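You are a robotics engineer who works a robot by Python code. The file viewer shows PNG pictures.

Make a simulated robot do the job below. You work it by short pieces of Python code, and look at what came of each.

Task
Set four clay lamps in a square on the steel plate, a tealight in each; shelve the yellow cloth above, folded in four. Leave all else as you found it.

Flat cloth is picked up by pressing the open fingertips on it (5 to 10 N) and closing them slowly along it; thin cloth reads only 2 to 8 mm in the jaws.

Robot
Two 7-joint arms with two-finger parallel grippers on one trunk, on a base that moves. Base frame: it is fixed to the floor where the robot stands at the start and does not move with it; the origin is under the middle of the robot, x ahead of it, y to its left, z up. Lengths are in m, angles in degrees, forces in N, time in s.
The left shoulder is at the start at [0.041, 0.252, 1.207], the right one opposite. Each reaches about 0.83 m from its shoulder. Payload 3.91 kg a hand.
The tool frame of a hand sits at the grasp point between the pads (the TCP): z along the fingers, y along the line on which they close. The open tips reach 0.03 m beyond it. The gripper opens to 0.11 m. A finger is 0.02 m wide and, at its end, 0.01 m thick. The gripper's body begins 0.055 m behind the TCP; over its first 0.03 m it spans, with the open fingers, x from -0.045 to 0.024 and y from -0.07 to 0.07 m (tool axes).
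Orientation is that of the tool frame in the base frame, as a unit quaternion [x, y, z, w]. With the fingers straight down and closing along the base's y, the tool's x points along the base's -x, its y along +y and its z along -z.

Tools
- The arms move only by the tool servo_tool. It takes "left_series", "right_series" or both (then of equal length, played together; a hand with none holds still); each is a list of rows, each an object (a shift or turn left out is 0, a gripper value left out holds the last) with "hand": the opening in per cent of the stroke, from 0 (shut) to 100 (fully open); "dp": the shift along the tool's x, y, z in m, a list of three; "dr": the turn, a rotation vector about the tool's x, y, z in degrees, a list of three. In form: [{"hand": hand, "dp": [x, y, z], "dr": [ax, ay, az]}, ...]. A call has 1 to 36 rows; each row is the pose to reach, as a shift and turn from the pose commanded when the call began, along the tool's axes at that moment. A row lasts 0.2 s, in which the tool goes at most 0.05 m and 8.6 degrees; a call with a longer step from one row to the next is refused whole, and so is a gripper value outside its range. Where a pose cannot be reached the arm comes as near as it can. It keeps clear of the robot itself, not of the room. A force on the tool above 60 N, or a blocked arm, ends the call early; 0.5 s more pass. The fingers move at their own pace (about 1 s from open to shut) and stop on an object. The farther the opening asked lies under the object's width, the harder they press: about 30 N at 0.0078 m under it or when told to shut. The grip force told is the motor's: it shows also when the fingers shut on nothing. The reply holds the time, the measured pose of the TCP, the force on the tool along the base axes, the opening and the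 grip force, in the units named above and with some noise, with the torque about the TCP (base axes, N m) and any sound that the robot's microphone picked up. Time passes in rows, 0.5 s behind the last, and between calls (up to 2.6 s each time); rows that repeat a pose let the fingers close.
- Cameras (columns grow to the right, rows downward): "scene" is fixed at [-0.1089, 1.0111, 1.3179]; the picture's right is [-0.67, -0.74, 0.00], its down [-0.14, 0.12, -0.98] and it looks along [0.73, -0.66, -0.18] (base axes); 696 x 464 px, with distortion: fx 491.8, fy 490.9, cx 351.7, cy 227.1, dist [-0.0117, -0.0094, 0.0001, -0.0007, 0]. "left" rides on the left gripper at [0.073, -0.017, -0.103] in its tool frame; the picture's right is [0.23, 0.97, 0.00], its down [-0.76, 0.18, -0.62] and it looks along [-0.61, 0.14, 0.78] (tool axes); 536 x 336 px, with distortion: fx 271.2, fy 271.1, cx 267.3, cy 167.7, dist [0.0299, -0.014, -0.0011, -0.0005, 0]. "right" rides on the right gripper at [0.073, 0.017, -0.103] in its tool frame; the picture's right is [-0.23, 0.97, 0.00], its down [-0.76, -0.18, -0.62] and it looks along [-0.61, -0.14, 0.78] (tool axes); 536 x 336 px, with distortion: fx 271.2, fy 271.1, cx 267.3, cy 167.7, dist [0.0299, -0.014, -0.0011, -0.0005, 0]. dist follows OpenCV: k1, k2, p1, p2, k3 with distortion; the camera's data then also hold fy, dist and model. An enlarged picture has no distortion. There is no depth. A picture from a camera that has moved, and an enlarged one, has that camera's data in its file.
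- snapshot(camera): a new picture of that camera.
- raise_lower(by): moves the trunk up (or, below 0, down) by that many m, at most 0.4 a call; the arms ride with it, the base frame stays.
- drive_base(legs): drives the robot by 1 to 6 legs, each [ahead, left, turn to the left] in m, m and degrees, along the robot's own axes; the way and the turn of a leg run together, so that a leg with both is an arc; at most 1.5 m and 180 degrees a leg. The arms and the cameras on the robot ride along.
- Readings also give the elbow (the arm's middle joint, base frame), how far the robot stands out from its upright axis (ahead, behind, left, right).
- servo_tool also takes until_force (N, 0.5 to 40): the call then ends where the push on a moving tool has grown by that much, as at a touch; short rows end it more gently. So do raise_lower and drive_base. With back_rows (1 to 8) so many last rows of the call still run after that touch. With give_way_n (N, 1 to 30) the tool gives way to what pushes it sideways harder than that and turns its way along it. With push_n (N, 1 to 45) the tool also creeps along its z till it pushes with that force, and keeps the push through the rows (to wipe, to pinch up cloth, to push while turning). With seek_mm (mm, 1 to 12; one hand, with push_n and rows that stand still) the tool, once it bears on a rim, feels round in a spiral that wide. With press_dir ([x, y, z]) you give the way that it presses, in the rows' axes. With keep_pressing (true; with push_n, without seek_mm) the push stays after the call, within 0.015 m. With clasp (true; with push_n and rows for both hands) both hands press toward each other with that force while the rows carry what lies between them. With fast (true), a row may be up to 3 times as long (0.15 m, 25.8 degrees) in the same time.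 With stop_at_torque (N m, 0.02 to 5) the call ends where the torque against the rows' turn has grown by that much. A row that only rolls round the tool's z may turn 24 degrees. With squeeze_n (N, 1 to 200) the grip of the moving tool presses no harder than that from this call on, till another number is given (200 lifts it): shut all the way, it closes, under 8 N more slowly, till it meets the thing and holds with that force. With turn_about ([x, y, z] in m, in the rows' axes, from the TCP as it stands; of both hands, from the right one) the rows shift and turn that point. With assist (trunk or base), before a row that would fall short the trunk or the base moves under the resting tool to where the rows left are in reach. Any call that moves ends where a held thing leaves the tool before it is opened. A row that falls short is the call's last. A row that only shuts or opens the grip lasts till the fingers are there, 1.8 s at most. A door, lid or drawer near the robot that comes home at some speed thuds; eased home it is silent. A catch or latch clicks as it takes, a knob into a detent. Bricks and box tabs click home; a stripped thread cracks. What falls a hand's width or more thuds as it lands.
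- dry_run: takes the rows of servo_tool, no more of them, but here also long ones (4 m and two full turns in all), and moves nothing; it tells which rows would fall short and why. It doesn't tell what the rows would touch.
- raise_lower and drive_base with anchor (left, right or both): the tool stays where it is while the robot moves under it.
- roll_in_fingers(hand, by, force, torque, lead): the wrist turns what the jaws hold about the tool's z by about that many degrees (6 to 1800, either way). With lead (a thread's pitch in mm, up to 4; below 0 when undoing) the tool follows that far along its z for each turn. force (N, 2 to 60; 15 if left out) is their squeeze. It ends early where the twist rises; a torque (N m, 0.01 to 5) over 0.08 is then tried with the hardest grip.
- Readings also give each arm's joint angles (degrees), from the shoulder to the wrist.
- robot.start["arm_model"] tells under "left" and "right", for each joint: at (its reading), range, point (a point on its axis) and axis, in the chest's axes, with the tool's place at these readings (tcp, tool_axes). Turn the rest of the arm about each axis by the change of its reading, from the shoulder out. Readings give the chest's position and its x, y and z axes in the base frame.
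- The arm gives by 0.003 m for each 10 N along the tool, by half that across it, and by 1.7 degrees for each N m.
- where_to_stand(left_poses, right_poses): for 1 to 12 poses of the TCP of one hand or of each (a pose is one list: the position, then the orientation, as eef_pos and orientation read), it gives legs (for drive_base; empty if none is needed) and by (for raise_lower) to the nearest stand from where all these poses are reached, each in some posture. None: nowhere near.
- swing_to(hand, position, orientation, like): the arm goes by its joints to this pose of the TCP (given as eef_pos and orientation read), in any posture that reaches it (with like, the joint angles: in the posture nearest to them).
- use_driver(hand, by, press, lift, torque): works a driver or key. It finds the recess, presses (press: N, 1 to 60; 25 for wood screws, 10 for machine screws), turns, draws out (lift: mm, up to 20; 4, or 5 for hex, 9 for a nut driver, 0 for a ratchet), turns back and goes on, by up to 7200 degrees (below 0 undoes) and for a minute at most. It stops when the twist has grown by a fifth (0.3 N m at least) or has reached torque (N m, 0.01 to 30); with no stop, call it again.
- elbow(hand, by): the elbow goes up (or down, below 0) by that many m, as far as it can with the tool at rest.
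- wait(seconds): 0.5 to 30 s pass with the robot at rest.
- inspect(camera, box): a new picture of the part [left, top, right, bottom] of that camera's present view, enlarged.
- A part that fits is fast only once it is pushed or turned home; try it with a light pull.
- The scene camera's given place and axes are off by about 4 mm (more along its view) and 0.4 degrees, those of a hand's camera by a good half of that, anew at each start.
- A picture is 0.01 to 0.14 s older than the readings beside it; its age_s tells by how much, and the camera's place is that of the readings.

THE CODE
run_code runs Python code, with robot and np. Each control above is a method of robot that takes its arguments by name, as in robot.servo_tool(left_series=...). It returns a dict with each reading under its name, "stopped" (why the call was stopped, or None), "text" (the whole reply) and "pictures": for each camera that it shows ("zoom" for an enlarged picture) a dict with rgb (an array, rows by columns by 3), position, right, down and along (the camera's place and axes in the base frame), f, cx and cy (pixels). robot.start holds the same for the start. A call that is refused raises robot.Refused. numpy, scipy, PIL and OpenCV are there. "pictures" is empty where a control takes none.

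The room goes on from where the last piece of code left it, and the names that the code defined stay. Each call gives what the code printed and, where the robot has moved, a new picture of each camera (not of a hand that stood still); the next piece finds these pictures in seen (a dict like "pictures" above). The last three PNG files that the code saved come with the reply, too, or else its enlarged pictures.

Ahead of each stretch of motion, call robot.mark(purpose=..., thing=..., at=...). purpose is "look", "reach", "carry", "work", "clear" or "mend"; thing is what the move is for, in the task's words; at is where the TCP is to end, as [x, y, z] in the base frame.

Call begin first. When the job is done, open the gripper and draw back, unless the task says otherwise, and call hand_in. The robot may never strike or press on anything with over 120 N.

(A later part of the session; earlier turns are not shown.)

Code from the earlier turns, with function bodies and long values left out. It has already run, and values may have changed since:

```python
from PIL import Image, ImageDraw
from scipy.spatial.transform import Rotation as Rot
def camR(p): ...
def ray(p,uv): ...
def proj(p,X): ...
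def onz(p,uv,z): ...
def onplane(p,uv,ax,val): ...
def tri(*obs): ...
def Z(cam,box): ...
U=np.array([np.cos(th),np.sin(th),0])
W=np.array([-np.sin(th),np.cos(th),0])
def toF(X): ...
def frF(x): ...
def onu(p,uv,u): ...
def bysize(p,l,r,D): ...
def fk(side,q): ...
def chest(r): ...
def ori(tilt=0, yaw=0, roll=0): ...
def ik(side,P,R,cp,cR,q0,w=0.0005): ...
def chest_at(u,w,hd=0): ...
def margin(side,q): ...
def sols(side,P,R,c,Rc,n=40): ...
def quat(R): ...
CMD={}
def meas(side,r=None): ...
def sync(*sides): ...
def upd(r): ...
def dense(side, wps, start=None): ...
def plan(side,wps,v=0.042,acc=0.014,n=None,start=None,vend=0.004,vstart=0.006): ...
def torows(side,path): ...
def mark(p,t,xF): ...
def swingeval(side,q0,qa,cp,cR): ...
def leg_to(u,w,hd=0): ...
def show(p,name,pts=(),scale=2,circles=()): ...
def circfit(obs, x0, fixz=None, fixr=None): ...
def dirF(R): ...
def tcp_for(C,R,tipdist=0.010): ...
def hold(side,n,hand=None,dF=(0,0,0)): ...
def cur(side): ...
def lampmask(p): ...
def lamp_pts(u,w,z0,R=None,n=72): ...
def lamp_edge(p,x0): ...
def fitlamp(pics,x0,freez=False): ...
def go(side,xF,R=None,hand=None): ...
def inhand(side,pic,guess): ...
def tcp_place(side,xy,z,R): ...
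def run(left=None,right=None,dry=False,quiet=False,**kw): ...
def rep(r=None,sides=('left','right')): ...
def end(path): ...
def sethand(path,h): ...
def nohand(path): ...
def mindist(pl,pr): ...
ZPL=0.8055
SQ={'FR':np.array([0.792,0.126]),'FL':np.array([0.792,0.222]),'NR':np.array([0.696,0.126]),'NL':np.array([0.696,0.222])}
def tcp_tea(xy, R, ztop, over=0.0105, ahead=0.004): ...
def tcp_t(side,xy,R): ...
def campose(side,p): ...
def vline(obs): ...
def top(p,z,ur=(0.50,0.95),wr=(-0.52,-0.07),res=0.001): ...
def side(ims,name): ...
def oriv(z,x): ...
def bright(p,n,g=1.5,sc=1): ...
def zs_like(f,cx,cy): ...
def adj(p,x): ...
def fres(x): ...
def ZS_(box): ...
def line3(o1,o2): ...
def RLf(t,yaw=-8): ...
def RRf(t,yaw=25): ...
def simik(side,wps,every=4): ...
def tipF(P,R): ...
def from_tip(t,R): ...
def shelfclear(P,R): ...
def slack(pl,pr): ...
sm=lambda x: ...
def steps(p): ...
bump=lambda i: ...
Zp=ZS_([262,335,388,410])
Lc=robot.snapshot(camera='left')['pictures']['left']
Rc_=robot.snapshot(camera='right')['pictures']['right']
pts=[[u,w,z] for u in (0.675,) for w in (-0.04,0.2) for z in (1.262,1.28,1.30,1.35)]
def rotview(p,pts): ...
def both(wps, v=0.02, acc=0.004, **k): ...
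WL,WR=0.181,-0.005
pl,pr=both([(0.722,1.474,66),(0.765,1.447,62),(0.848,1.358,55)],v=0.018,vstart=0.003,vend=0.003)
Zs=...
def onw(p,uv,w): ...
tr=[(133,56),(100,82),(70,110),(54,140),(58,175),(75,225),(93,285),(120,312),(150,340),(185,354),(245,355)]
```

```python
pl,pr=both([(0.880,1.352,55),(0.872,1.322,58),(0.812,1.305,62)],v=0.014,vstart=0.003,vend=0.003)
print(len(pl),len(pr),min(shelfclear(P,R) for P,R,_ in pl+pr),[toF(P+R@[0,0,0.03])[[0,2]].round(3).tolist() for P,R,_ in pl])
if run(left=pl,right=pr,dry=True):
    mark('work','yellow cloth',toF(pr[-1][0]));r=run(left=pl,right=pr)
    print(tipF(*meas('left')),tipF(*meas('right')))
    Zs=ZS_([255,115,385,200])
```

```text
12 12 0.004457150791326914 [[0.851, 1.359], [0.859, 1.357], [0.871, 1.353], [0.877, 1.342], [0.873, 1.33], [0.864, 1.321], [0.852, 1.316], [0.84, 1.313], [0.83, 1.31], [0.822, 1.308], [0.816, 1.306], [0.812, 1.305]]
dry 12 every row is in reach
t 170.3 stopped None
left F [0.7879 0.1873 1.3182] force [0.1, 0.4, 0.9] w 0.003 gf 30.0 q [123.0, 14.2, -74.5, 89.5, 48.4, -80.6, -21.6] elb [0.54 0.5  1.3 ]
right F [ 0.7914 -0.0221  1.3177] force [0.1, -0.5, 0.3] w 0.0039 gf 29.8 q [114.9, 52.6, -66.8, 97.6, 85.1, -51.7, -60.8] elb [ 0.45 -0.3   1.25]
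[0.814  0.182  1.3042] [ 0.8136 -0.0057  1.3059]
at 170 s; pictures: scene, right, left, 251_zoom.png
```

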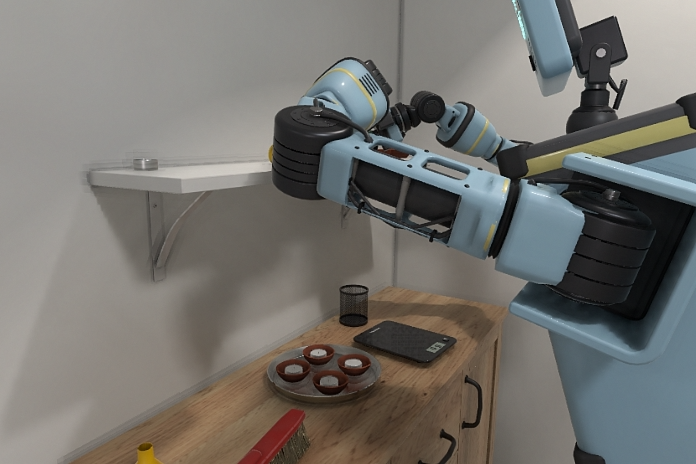

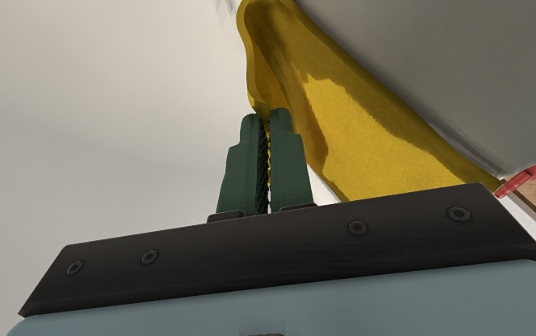

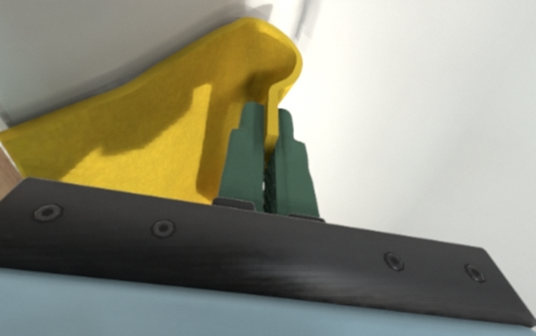

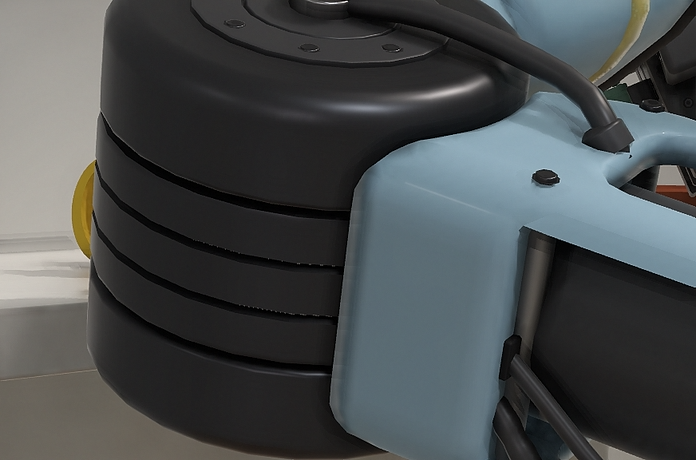

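```python
Lc=seen['left'];Rc_=seen['right']
Za=Z('left',[0,100,110,200]);Zb=Z('right',[440,135,536,215])
kw=dict(ur=(0.68,0.95),wr=(-0.1,0.28),res=0.0006)
side([top(Lc,1.265,**kw),top(Rc_,1.265,**kw)],'c.png')
bright(Za,'a.png',1.2);bright(Zb,'b.png',1.3)
```

```text
at 170 s; pictures: c.png, a.png, b.png
```

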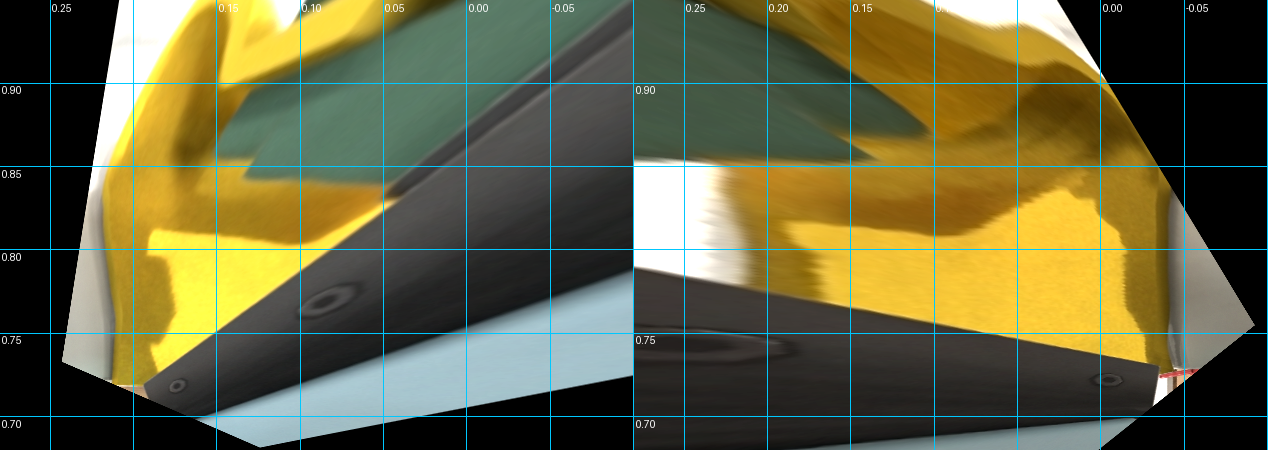

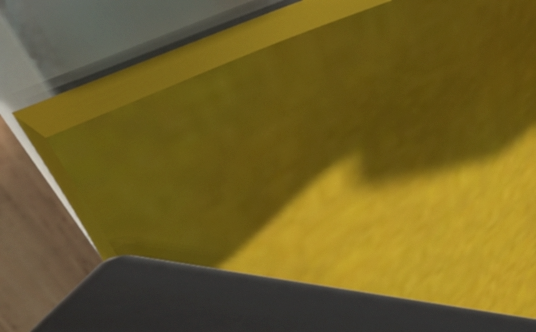

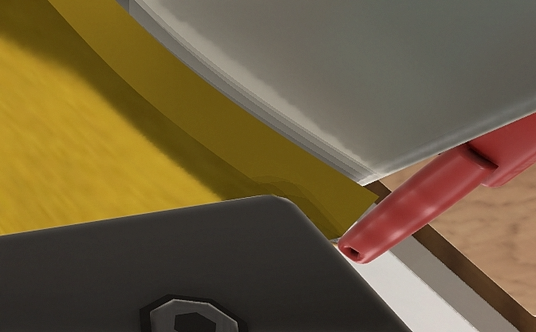

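```python
WL,WR=0.185,-0.003
pl,pr=both([(0.785,1.298,62),(0.762,1.290,62)],v=0.012,vstart=0.003,vend=0.002)
print(len(pl),[round(shelfclear(P,R),3) for P,R,_ in pl],[round(shelfclear(P,R),3) for P,R,_ in pr])
if run(left=pl,right=pr,dry=True):
    mark('work','yellow cloth',toF(pr[-1][0]));r=run(left=pl,right=pr)
    print(tipF(*meas('left')),tipF(*meas('right')))
    Za=Z('left',[100,0,380,200]);Zb=Z('right',[160,0,440,200])
```

```text
8 [np.float64(0.014), np.float64(0.016), np.float64(0.019), np.float64(0.02), np.float64(0.017), np.float64(0.015), np.float64(0.014), np.float64(0.013)] [np.float64(0.005), np.float64(0.005), np.float64(0.006), np.float64(0.009), np.float64(0.013), np.float64(0.014), np.float64(0.013), np.float64(0.012)]
dry 8 every row is in reach
t 172.5 stopped None
left F [0.7356 0.1893 1.302 ] force [1.0, -0.4, 0.5] w 0.003 gf 30.3 q [123.5, 17.3, -75.0, 102.2, 48.7, -86.7, -13.7] elb [0.54 0.52 1.3 ]
right F [ 0.7383 -0.0191  1.3015] force [-0.3, -0.5, 0.2] w 0.0039 gf 30.0 q [114.6, 59.5, -67.1, 110.6, 82.0, -51.3, -52.3] elb [ 0.42 -0.33  1.24]
[0.7617 0.184  1.2881] [ 0.7605 -0.0027  1.2897]
at 173 s; pictures: scene, right, left, 257_zoom.png, 258_zoom.png
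```

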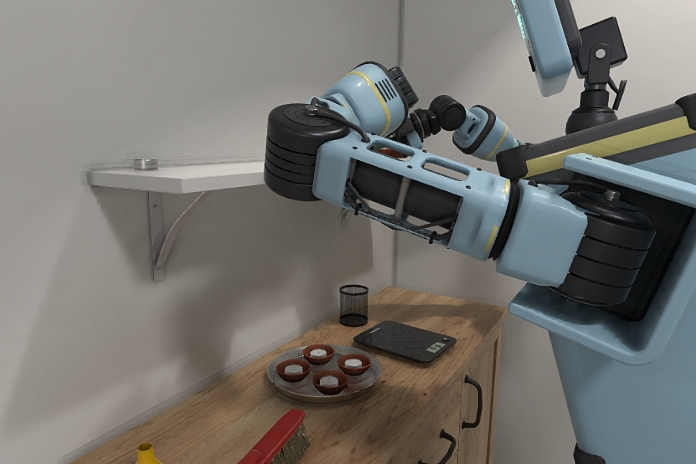

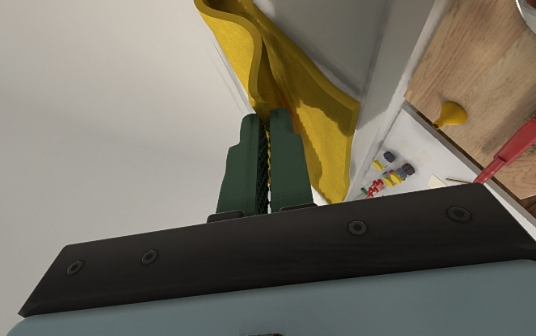

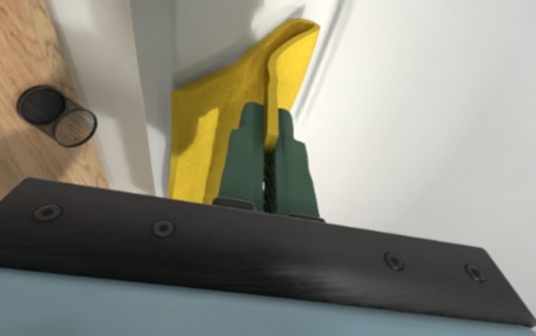

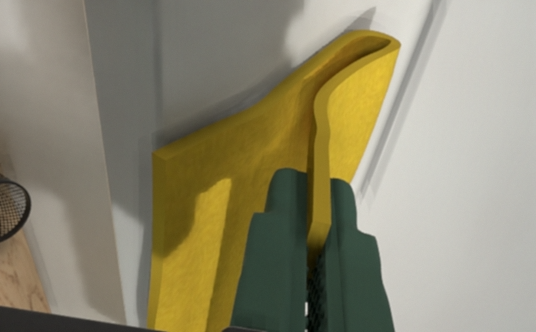

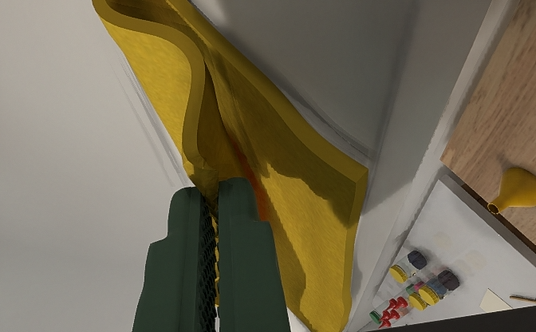

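```python
print('L bottom corner',toF(onz(Za,(166,156),1.266)),toF(onz(Za,(153,153),1.261)),toF(tri((Za,(153,153)),(Lc,(3,133)))[0]))
print('shelf edge L',toF(onz(Za,(100,150),1.261)),toF(onz(Za,(120,300),1.261)))
print('R bottom corner',toF(onz(Zb,(356,183),1.266)),toF(onz(Zb,(367,169),1.261)),toF(tri((Zb,(367,169)),(Rc_,(507,181)))[0]))
P,R=meas('left')
o,v=ray(Za,(320,236));n=R[:,1];X=o+v*((P-o)@n)/(v@n);print('L top corner',toF(X),R.T@(X-P))
print('fold L',toF(onw(Za,(398,45),0.207)),'fold R',toF(onw(Zb,(95,5),-0.04)))
```

```text
L bottom corner [0.7172 0.2122 1.266 ] [0.7183 0.2098 1.261 ] [0.7227 0.2054 1.2567]
shelf edge L [0.7037 0.2174 1.261 ] [0.7034 0.1671 1.261 ]
R bottom corner [ 0.7254 -0.0376  1.266 ] [ 0.7271 -0.036   1.261 ] [ 0.7263 -0.0389  1.2616]
L top corner [0.738  0.1954 1.3008] [0.0064 0.     0.0015]
fold L [ 0.8774 -0.0456  1.2711] fold R [ 0.7742 -0.2725  1.2848]
at 173 s; pictures: none, as the robot has not moved
```

```python
a=cur('left');b=cur('right');RLn=CMD['left'][1];RRn=CMD['right'][1]
pl=go('left',a+[0.001,0,0.001],None,15)+go('left',a+[0.001,0,0.001],None,15)
pr=go('right',b+[0.002,0,0.004],None,24)+go('right',b+[0.002,0,0.004],None,24)
pl+=plan('left',[(a+[-0.012,0.045,0.004],RLn,None,0.015),(a+[-0.06,0.075,0.06],RLf(50,-10))],start=end(pl),v=0.03,acc=0.012,vstart=0.008)
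pr+=plan('right',[(b+[-0.028,-0.038,0.008],RRn,None,0.015),(b+[-0.06,-0.055,0.07],RRf(45,25))],start=end(pr),v=0.03,acc=0.012,vstart=0.008)
print(len(pl),len(pr),[round(shelfclear(P,R),3) for P,R,_ in pl],[round(shelfclear(P,R),3) for P,R,_ in pr])
if run(left=pl,right=pr,dry=True):
    mark('clear','yellow cloth',toF(pr[-1][0]));r=run(left=pl,right=pr)
```

```text
9 10 [np.float64(0.012), np.float64(0.012), np.float64(0.013), np.float64(0.014), np.float64(0.026), np.float64(0.043), np.float64(0.057), np.float64(0.067), np.float64(0.073)] [np.float64(0.016), np.float64(0.016), np.float64(0.017), np.float64(0.019), np.float64(0.028), np.float64(0.044), np.float64(0.058), np.float64(0.07), np.float64(0.077), np.float64(0.081)]
dry 10 every row is in reach
t 175.1 stopped None
left F [0.6737 0.2637 1.3636] force [0.4, 0.4, -0.5] w 0.0169 gf 0.0 q [129.7, 25.7, -64.2, 105.1, 70.6, -98.1, -19.6] elb [0.51 0.56 1.33]
right F [ 0.6801 -0.0729  1.3708] force [-0.8, -0.7, -0.3] w 0.0266 gf 0.1 q [128.5, 58.3, -62.8, 102.3, 97.9, -82.0, -49.7] elb [ 0.41 -0.33  1.29]
at 175 s; pictures: scene, right, left
```

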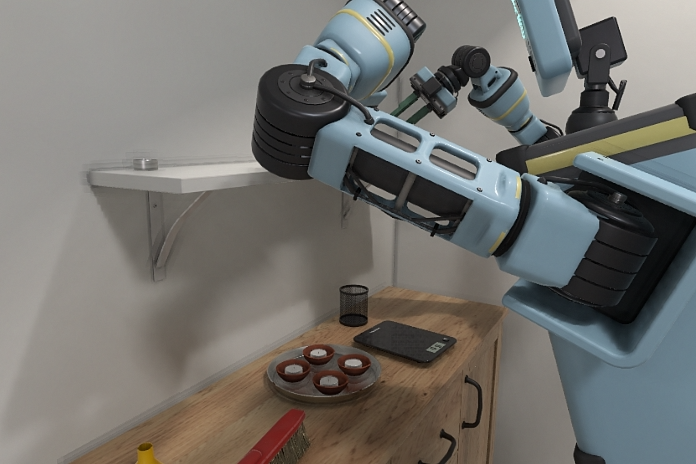

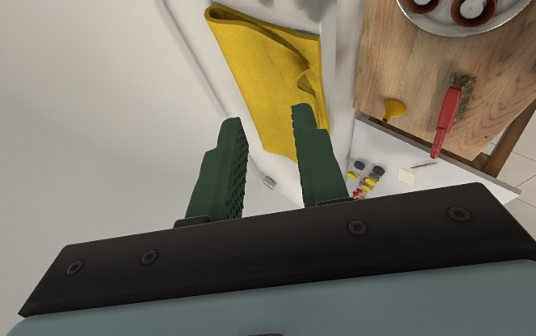

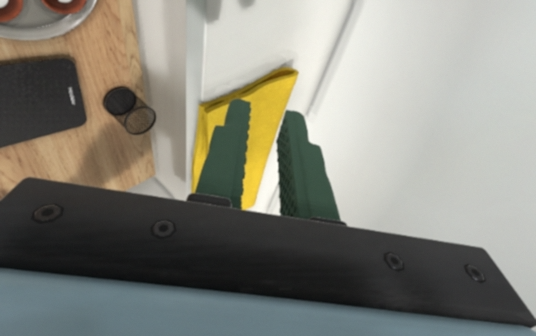

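```python
Za=Z('left',[170,50,330,215]);Zb=Z('right',[190,0,370,170])
kw=dict(ur=(0.68,0.95),wr=(-0.1,0.28),res=0.0006)
side([top(Za,1.27,**kw),top(Zb,1.27,**kw)],'c.png')
bright(Za,'a.png',1.1,2);bright(Zb,'b.png',1.3,2)
```

```text
at 175 s; pictures: c.png, a.png, b.png
```

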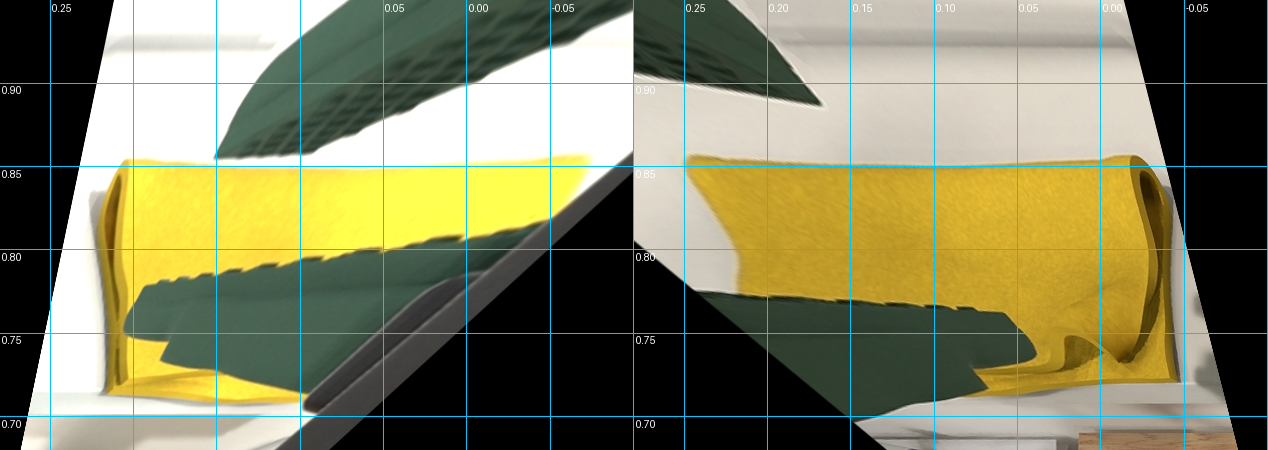

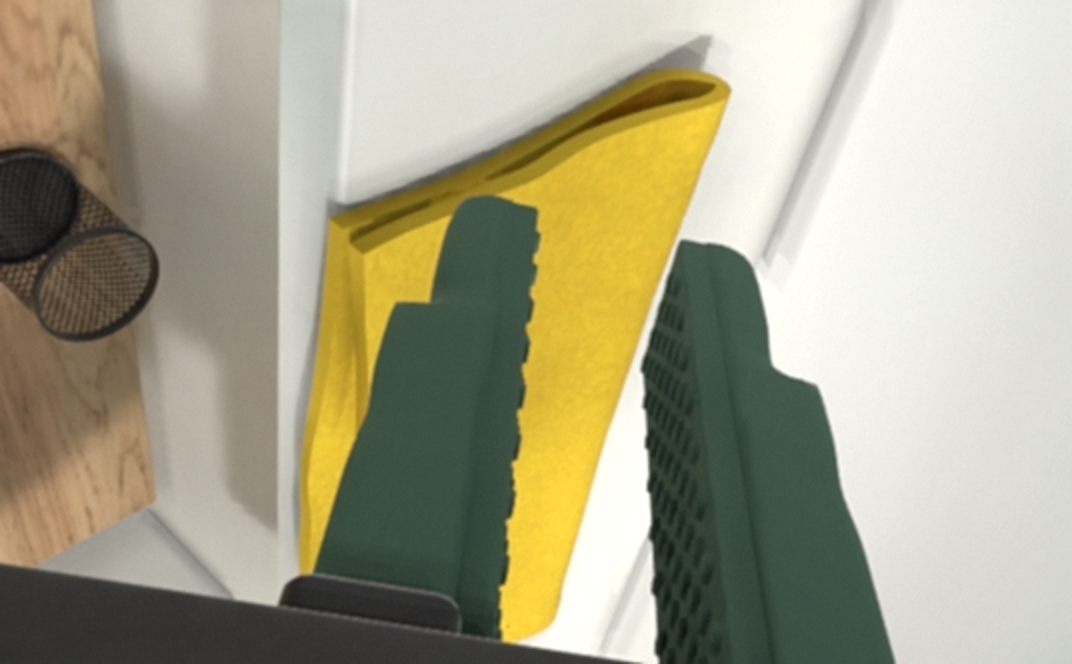

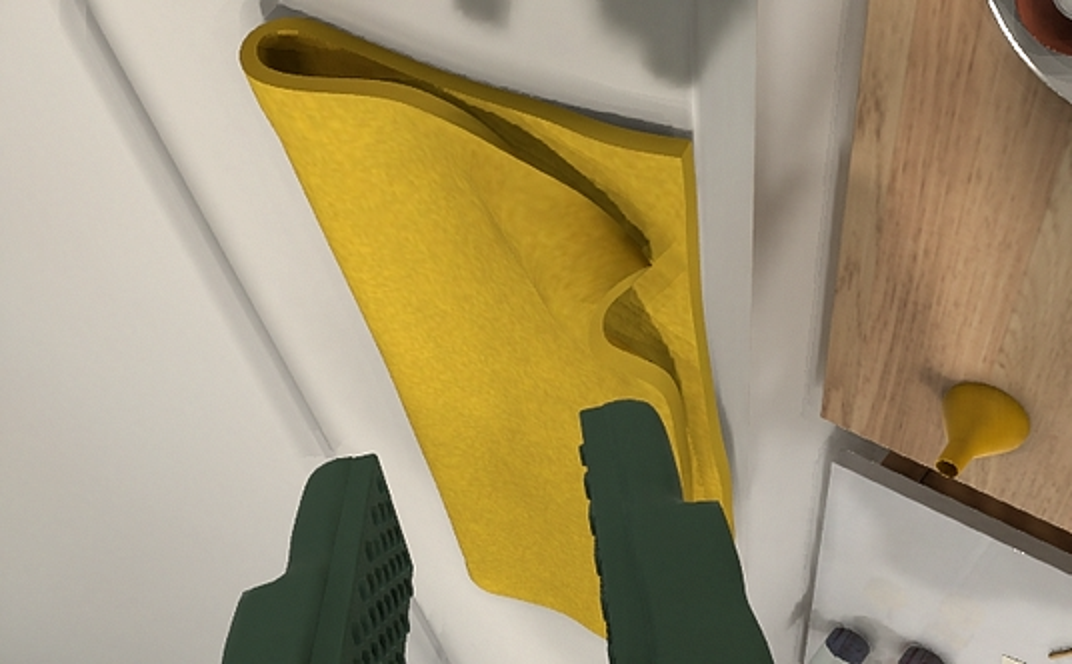

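```python
Zb2=Z('right',[275,40,345,105]);bright(Zb2,'b.png',1.5,2)
print(toF(onz(Zb,(326,133),1.266)),toF(onz(Zb,(341,77),1.266)),toF(onz(Za,(176,124),1.27)),toF(onz(Za,(168,113),1.266)))
```

```text
[ 0.7355 -0.0053  1.266 ] [ 0.7261 -0.0379  1.266 ] [0.7202 0.2059 1.27  ] [0.7191 0.2093 1.266 ]
at 175 s; pictures: b.png
```

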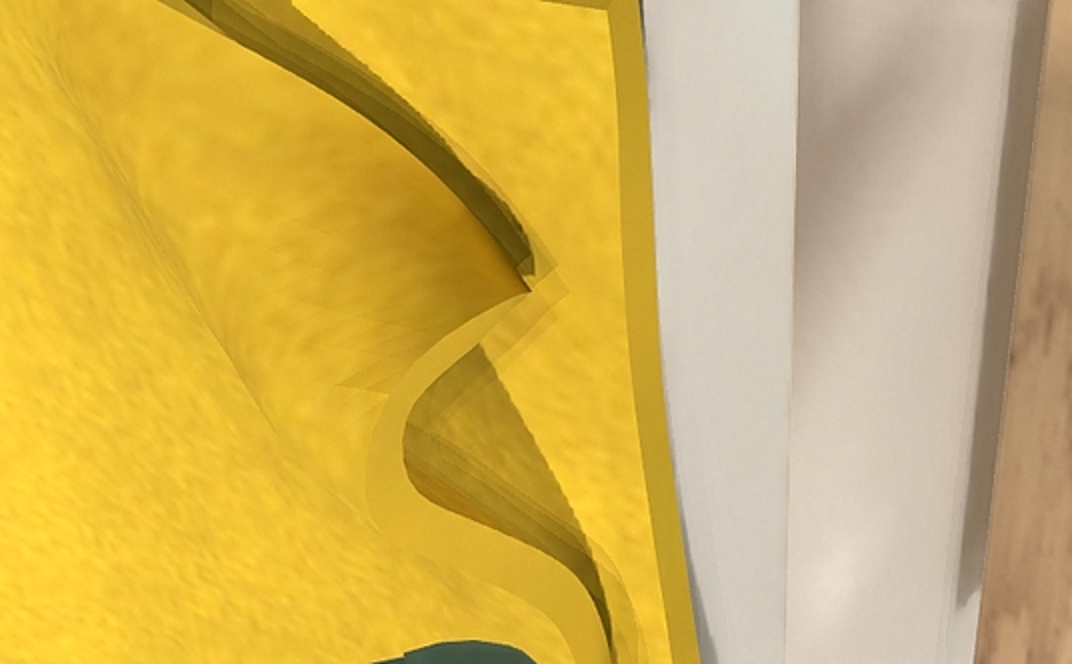

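```python
Rk=Rot.from_rotvec(U*np.radians(3)).as_matrix()@ori(12,0)
print('y axis',toF(Rk[:,1]))
def from_corner(c,R): return toF(frF(c)-R@[0.006,0,0.03])
pre=from_corner([0.765,-0.012,1.305],Rk)
pr=plan('right',[(pre,Rk,42)],v=0.04,acc=0.01)
pl=plan('left',[([0.61,0.36,1.33],RLf(50,-10),None,0.06),([0.60,0.42,1.04],RLf(45,-10))],v=0.042,acc=0.012)
print(len(pl),len(pr),min(shelfclear(P,R) for P,R,_ in pl),min(shelfclear(P,R) for P,R,_ in pr))
simik('right',[(pre,Rk),(from_corner([0.783,-0.012,1.266],Rk),Rk)],6)
if run(left=pl,right=pr,dry=True):
    mark('reach','yellow cloth',pre);r=run(left=pl,right=pr)
    Zs=ZS_([270,120,390,190]);Zb=Z('right',[120,0,420,200])
    side([top(seen['right'] if False else Zb,1.268,ur=(0.68,0.9),wr=(-0.1,0.12),res=0.0004)],'c.png');bright(Zs,'a.png',1.3);bright(Zb,'b.png',1.3)
```

```text
y axis [0.     0.9986 0.0523]
14 20 0.07432193410805807 0.03401383136484927
right [ 0.68 -0.07  1.37] [129.  58. -63. 102.  97. -82. -47.] 0.0 [ 0.41 -0.33  1.29]
right [ 0.71 -0.05  1.36] [134.  46. -71.  94.  90. -94.  -8.] 0.0 [ 0.45 -0.28  1.32]
right [ 0.75 -0.03  1.34] [ 136.   31.  -77.   72.   92. -106.   25.] 0.0 [ 0.49 -0.21  1.35]
right [ 0.78 -0.01  1.3 ] [ 132.   25.  -80.   59.   94. -106.   37.] 0.0 [ 0.51 -0.17  1.34]
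dry 20 left hand would fall short: row 9, 10, 11, 12, 13, 14, 15, 16, 17, 18, 19, 20 (row 9: joint 4 at its end (1 is at the shoulder); short by 0.019 m and 0.0 degrees; the last pose is in reach with the trunk moved by 0.05 m; with assist the robot looks for a place from which the rows are in reach)
at 175 s; pictures: scene
```

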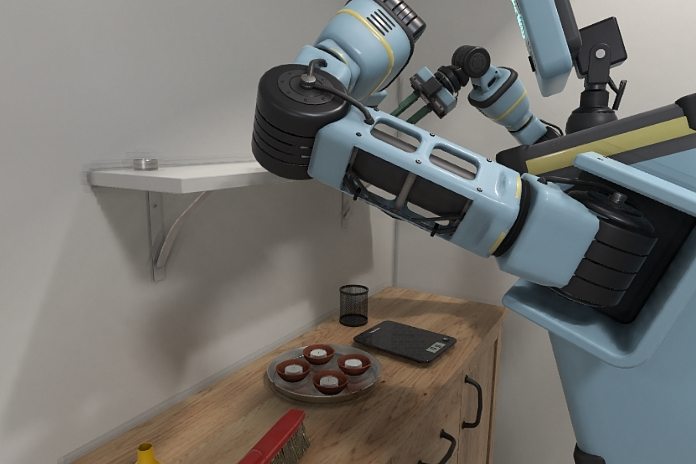

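```python
pl=plan('left',[([0.645,0.35,1.33],RLf(40,-10),None,0.06),([0.645,0.42,1.02],RLf(28,-10))],v=0.042,acc=0.012)
print(len(pl),len(pr),min(shelfclear(P,R) for P,R,_ in pl))
if run(left=pl,right=pr,dry=True):
    mark('reach','yellow cloth',pre);r=run(left=pl,right=pr)
    Zs=ZS_([270,120,390,190]);Zb=Z('right',[120,0,420,200])
    side([top(Zb,1.268,ur=(0.68,0.9),wr=(-0.1,0.12),res=0.0004)],'c.png');bright(Zs,'a.png',1.3);bright(Zb,'b.png',1.3)
```

```text
14 20 0.03910965127064851
dry 20 every row is in reach
t 179.5 stopped None
left F [0.6445 0.4196 1.0182] force [-0.7, 0.6, -0.7] w 0.0169 gf 0.0 q [91.1, 60.9, -74.1, 128.7, 62.2, -75.1, -24.6] elb [0.41 0.73 1.16]
right F [ 0.7638 -0.0146  1.3359] force [-0.4, 0.0, -0.1] w 0.0459 gf 0.1 q [137.6, 24.0, -82.3, 57.5, 98.1, -108.7, 37.0] elb [ 0.5  -0.17  1.36]
at 180 s; pictures: scene, right, left, c.png, a.png, b.png
```

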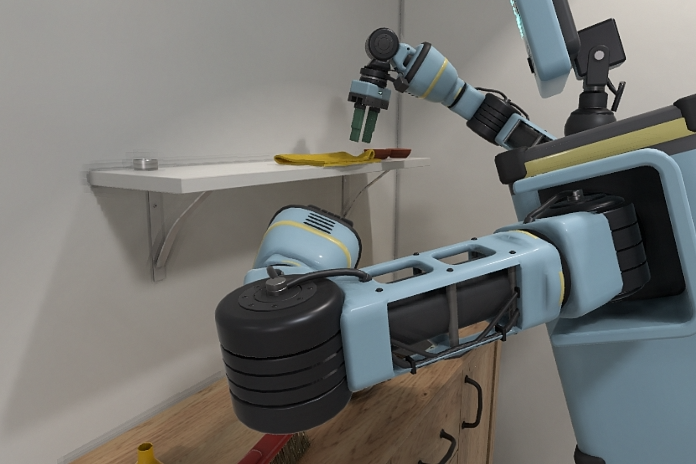

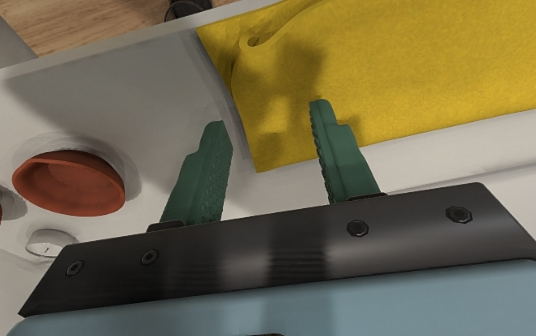

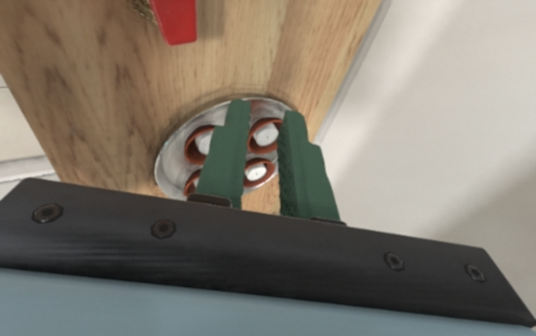

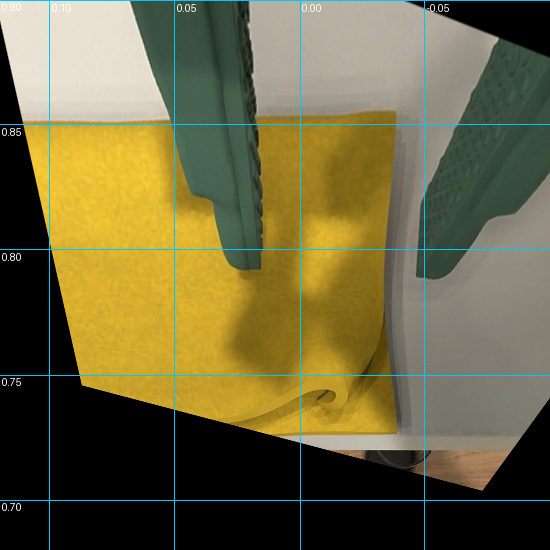

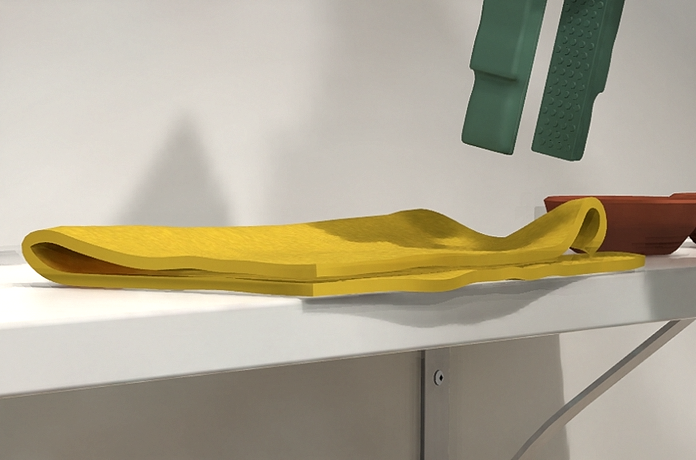

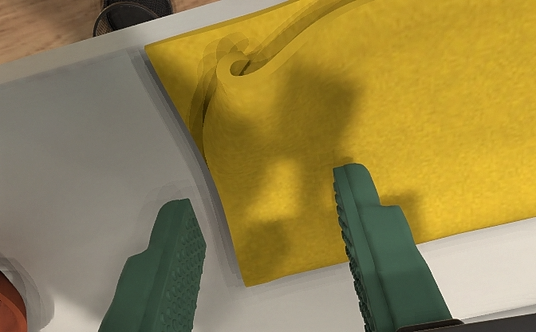

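```python
tg=from_corner([0.784,-0.0145,1.2685],Rk)
pr=plan('right',[(tg+[-0.003,0,0.012],Rk,44,0.01),(tg,Rk,44)],v=0.015,acc=0.005,vend=0.002)
mark('reach','yellow cloth',tg-[0,0,0.006]);r=run(right=pr)
P0,R0_=CMD['right'];hs=[44,44,44,44,39,33,27,21,15,9,4,0,0]
rows=[(P0+W*(min(44-h,38)*0.0011/2),R0_,h) for h in hs]
mark('work','yellow cloth',tg+[0,0.021,-0.006])
r=run(right=rows,push_n=7,press_dir=[float(x) for x in R0_.T@[0,0,-1]])
print('tip',tipF(*meas('right')))
Zs=ZS_([290,125,390,185]);Zb=Z('right',[150,10,390,190])
```

```text
t 181.2 stopped None
right F [ 0.7837 -0.0155  1.2983] force [0.0, -0.3, 0.4] w 0.0481 gf 0.0 q [133.6, 24.5, -82.6, 58.1, 95.9, -105.3, 36.1] elb [ 0.51 -0.17  1.34]
t 184.0 stopped None
right F [0.7823 0.0032 1.2957] force [0.1, -0.9, 7.3] w 0.0086 gf 29.1 q [132.9, 22.5, -81.9, 58.0, 95.6, -105.0, 38.4] elb [ 0.52 -0.16  1.34]
tip [0.7885 0.0048 1.2664]
at 184 s; pictures: scene, right, 275_zoom.png, 276_zoom.png
```

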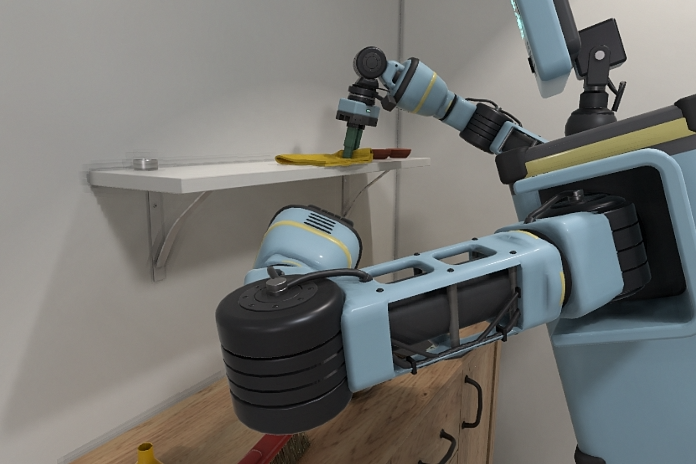

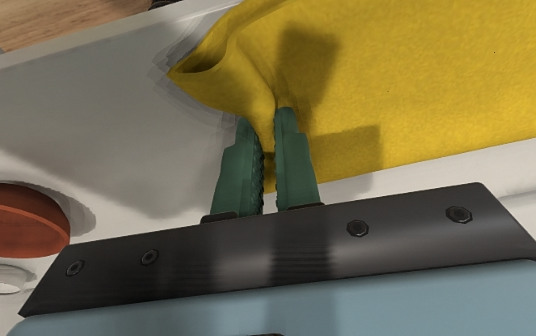

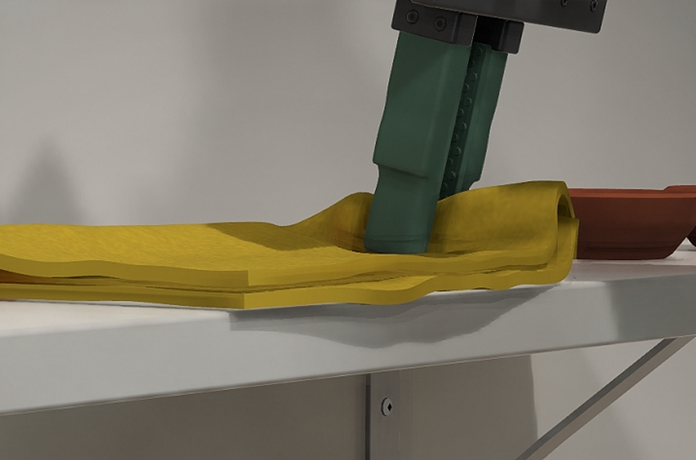

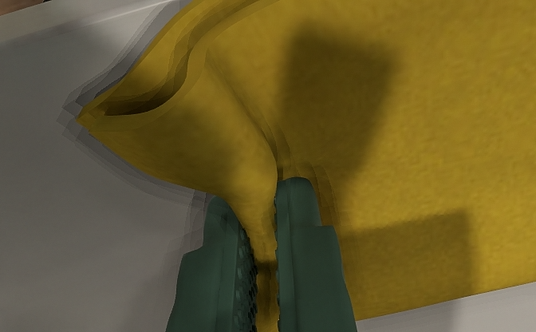

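```python
def Rfold(tilt,lean): return Rot.from_rotvec(-U*np.radians(lean)).as_matrix()@ori(tilt,0)
print(toF(Rfold(20,10)[:,2]))
def tw(u,w,z,t,l,b=0.02): R=Rfold(t,l);return (toF(from_tip([u,w,z],R)),R,None,b)
arc1=[tw(0.7885,0.012,1.295,15,-4),tw(0.7885,0.05,1.327,21,-3),tw(0.7885,0.095,1.332,23,2)]
arc2=[tw(0.7885,0.138,1.318,23,7),tw(0.7885,0.162,1.292,22,10)]
simik('right',arc1+arc2,3)
run(right=plan('right',arc1+arc2),dry=True)
pr=plan('right',arc1,v=0.014,acc=0.004,vstart=0.003,vend=0.004)
mark('work','yellow cloth',arc1[-1][0]);r=run(right=pr)
print('tip',tipF(*meas('right')))
Zs=ZS_([265,110,385,190])
```

```text
[ 0.342  -0.1632 -0.9254]
right [0.78 0.01 1.31] [ 134.   23.  -82.   59.   96. -105.   39.] 0.0 [ 0.51 -0.16  1.35]
right [0.78 0.08 1.36] [ 139.   13.  -82.   55.   91. -103.   43.] 0.0 [ 0.51 -0.11  1.38]
right [0.78 0.15 1.33] [ 139.   -0.  -86.   47.   88. -104.   43.] 0.0 [ 0.51 -0.03  1.38]
right [0.78 0.17 1.32] [ 138.   -3.  -87.   45.   87. -104.   44.] 0.0 [ 0.51 -0.01  1.37]
dry 9 every row is in reach
t 186.8 stopped None
right F [0.7781 0.0977 1.3567] force [0.5, 0.4, -0.3] w 0.0085 gf 28.5 q [140.0, 9.5, -83.2, 53.2, 90.1, -102.7, 43.2] elb [ 0.51 -0.08  1.38]
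tip [0.7899 0.0966 1.3291]
at 187 s; pictures: scene, right, 280_zoom.png
```

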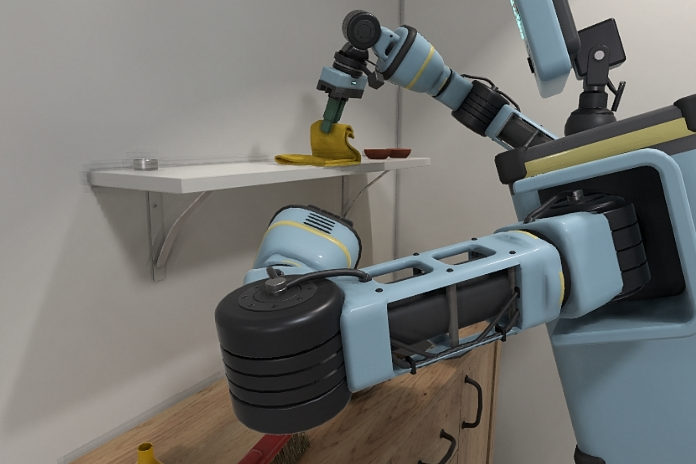

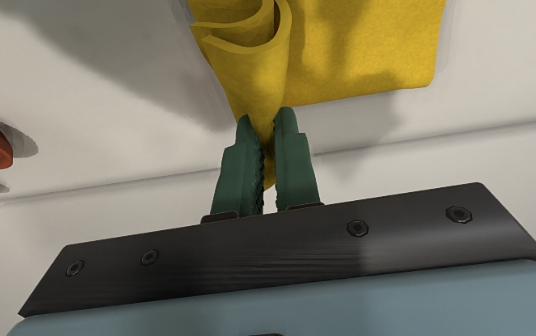

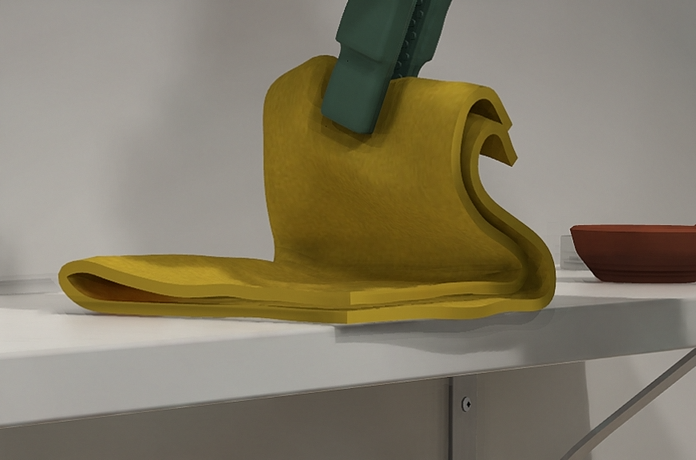

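```python
arc2=[tw(0.7875,0.138,1.316,23,7),tw(0.7865,0.160,1.289,21,12)]
pr=plan('right',arc2,v=0.012,acc=0.004,vstart=0.003,vend=0.002)
if run(right=pr,dry=True):
    mark('work','yellow cloth',arc2[-1][0]);r=run(right=pr)
    print('tip',tipF(*meas('right')))
    Zs=ZS_([265,115,365,181]);Zb=Z('right',[120,0,420,200])
```

```text
dry 10 every row is in reach
t 189.3 stopped None
right F [0.7764 0.1667 1.3173] force [-0.3, 0.5, -0.7] w 0.0084 gf 28.5 q [138.1, -4.5, -86.9, 42.8, 86.0, -105.7, 41.8] elb [ 0.51 -0.    1.37]
tip [0.787  0.161  1.2898]
at 189 s; pictures: scene, right, 284_zoom.png, 285_zoom.png
```

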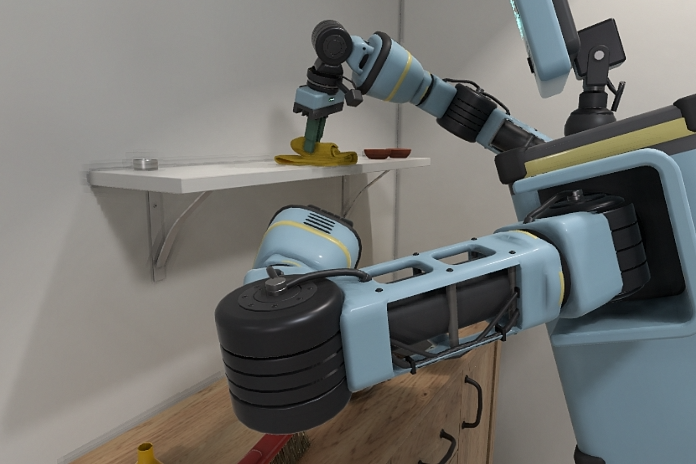

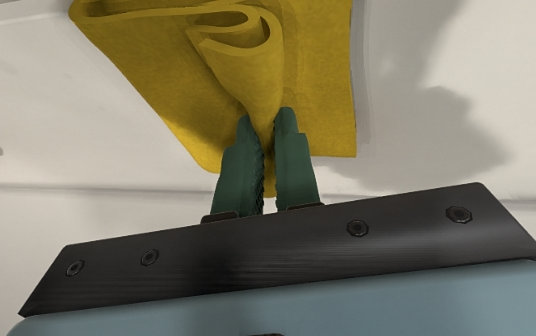

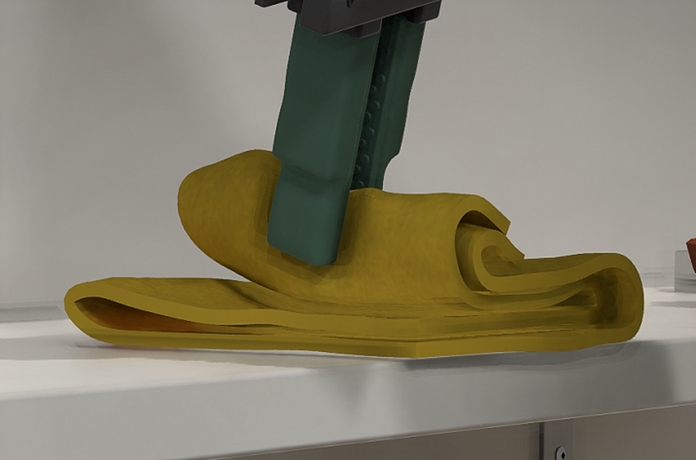

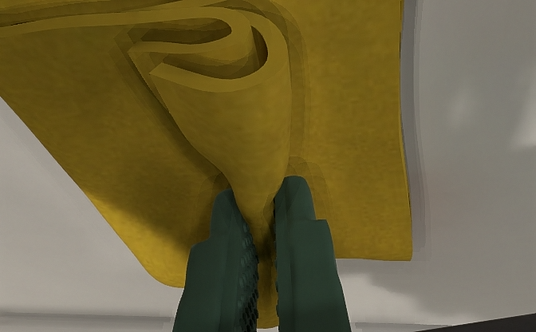

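```python
P0,R0_=CMD['right']
rows=[(P0+frF([0,dw,dz]),R0_,h) for dw,dz,h in [(0.003,0.001,16),(0.009,0.003,28),(0.016,0.006,40),(0.022,0.009,48)]]
if run(right=rows,dry=True):
    mark('clear','yellow cloth',toF(rows[-1][0]));r=run(right=rows)
    print('tip',tipF(*meas('right')))
    Zs=ZS_([265,115,365,181]);Zb=Z('right',[120,0,420,200])
```

```text
dry 4 right hand would fall short: row 4 (row 4: the arm would meet the robot's body; short by 0.003 m and 0.0 degrees; the last pose is in reach with the trunk moved by 0.05 m; with assist the robot looks for a place from which the rows are in reach)
at 189 s; pictures: scene
```

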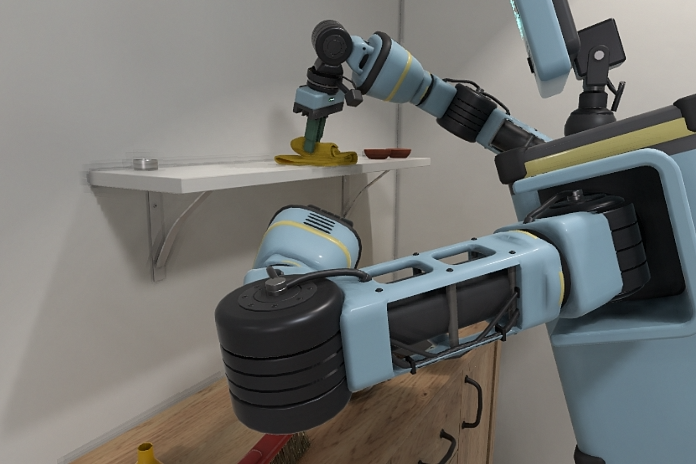

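```python
t0=tipF(*CMD['right'])
rows=[]
for dw,dz,h,l in [(0.003,0.001,16,10),(0.009,0.003,28,7),(0.016,0.006,40,3),(0.022,0.009,48,0)]:
    R=Rfold(21,l);rows.append((from_tip(t0+[0,dw,dz],R),R,h))
if run(right=rows,dry=True):
    mark('clear','yellow cloth',toF(rows[-1][0]));r=run(right=rows)
    print('tip',tipF(*meas('right')))
    Zs=ZS_([265,115,365,181]);Zb=Z('right',[120,0,420,200])
```

```text
dry 4 every row is in reach
t 190.5 stopped None
right F [0.7747 0.1818 1.326 ] force [-0.8, 0.3, -0.3] w 0.0533 gf 0.1 q [136.8, -1.8, -82.8, 44.5, 90.4, -100.3, 47.2] elb [ 0.52 -0.02  1.37]
tip [0.7855 0.1819 1.298 ]
at 190 s; pictures: scene, right, 291_zoom.png, 292_zoom.png
```

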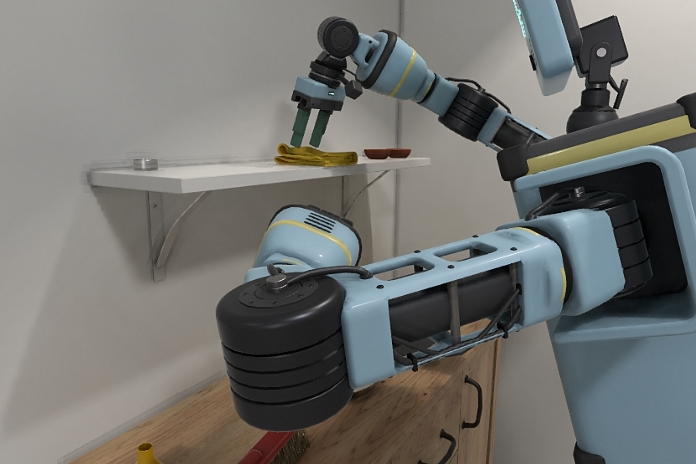

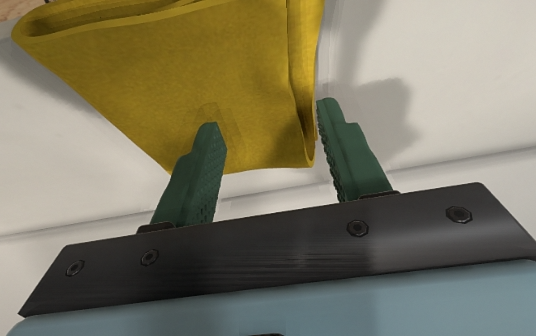

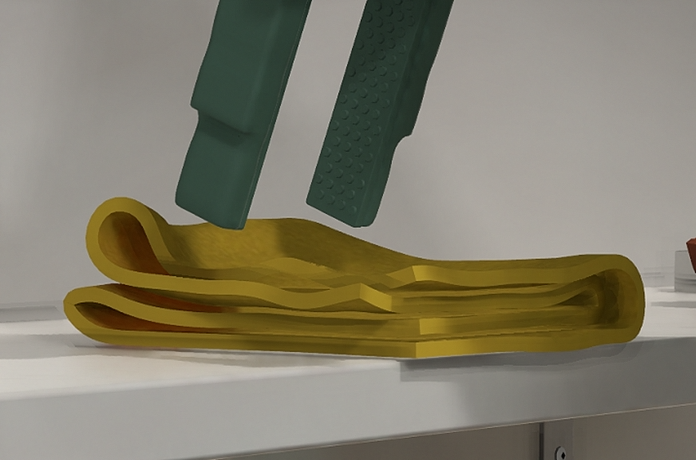

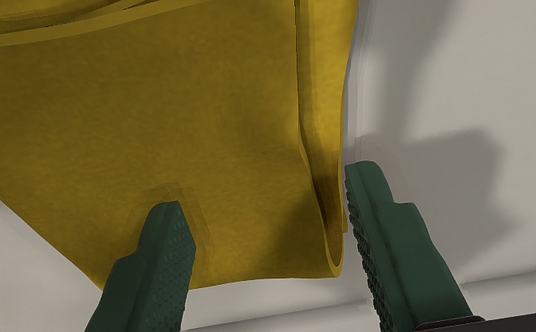

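```python
b=cur('right');Rv=ori(26,8)
tg=[0.675,0.135,1.35]
pr=plan('right',[(b+[-0.015,-0.005,0.025],ori(23,2),None,0.02),(tg,Rv,70)],v=0.03,acc=0.008)
if run(right=pr,dry=True):
    mark('clear','yellow cloth',tg);r=run(right=pr)
    Zs=ZS_([268,130,368,186]);Zb=Z('right',[110,0,430,200])
    side([top(Zb,1.264,ur=(0.68,0.93),wr=(0.02,0.27),res=0.0004),top(Zb,1.28,ur=(0.68,0.93),wr=(0.02,0.27),res=0.0004)],'c.png');bright(Zs,'a.png',1.3);bright(Zb,'b.png',1.3,2)
```

```text
dry 8 every row is in reach
t 192.6 stopped None
right F [0.6755 0.1344 1.3506] force [0.5, -0.1, 0.0] w 0.077 gf 0.0 q [140.9, 18.4, -77.2, 83.6, 96.0, -102.2, 59.8] elb [ 0.5  -0.14  1.38]
at 193 s; pictures: scene, right, c.png, a.png, b.png
```

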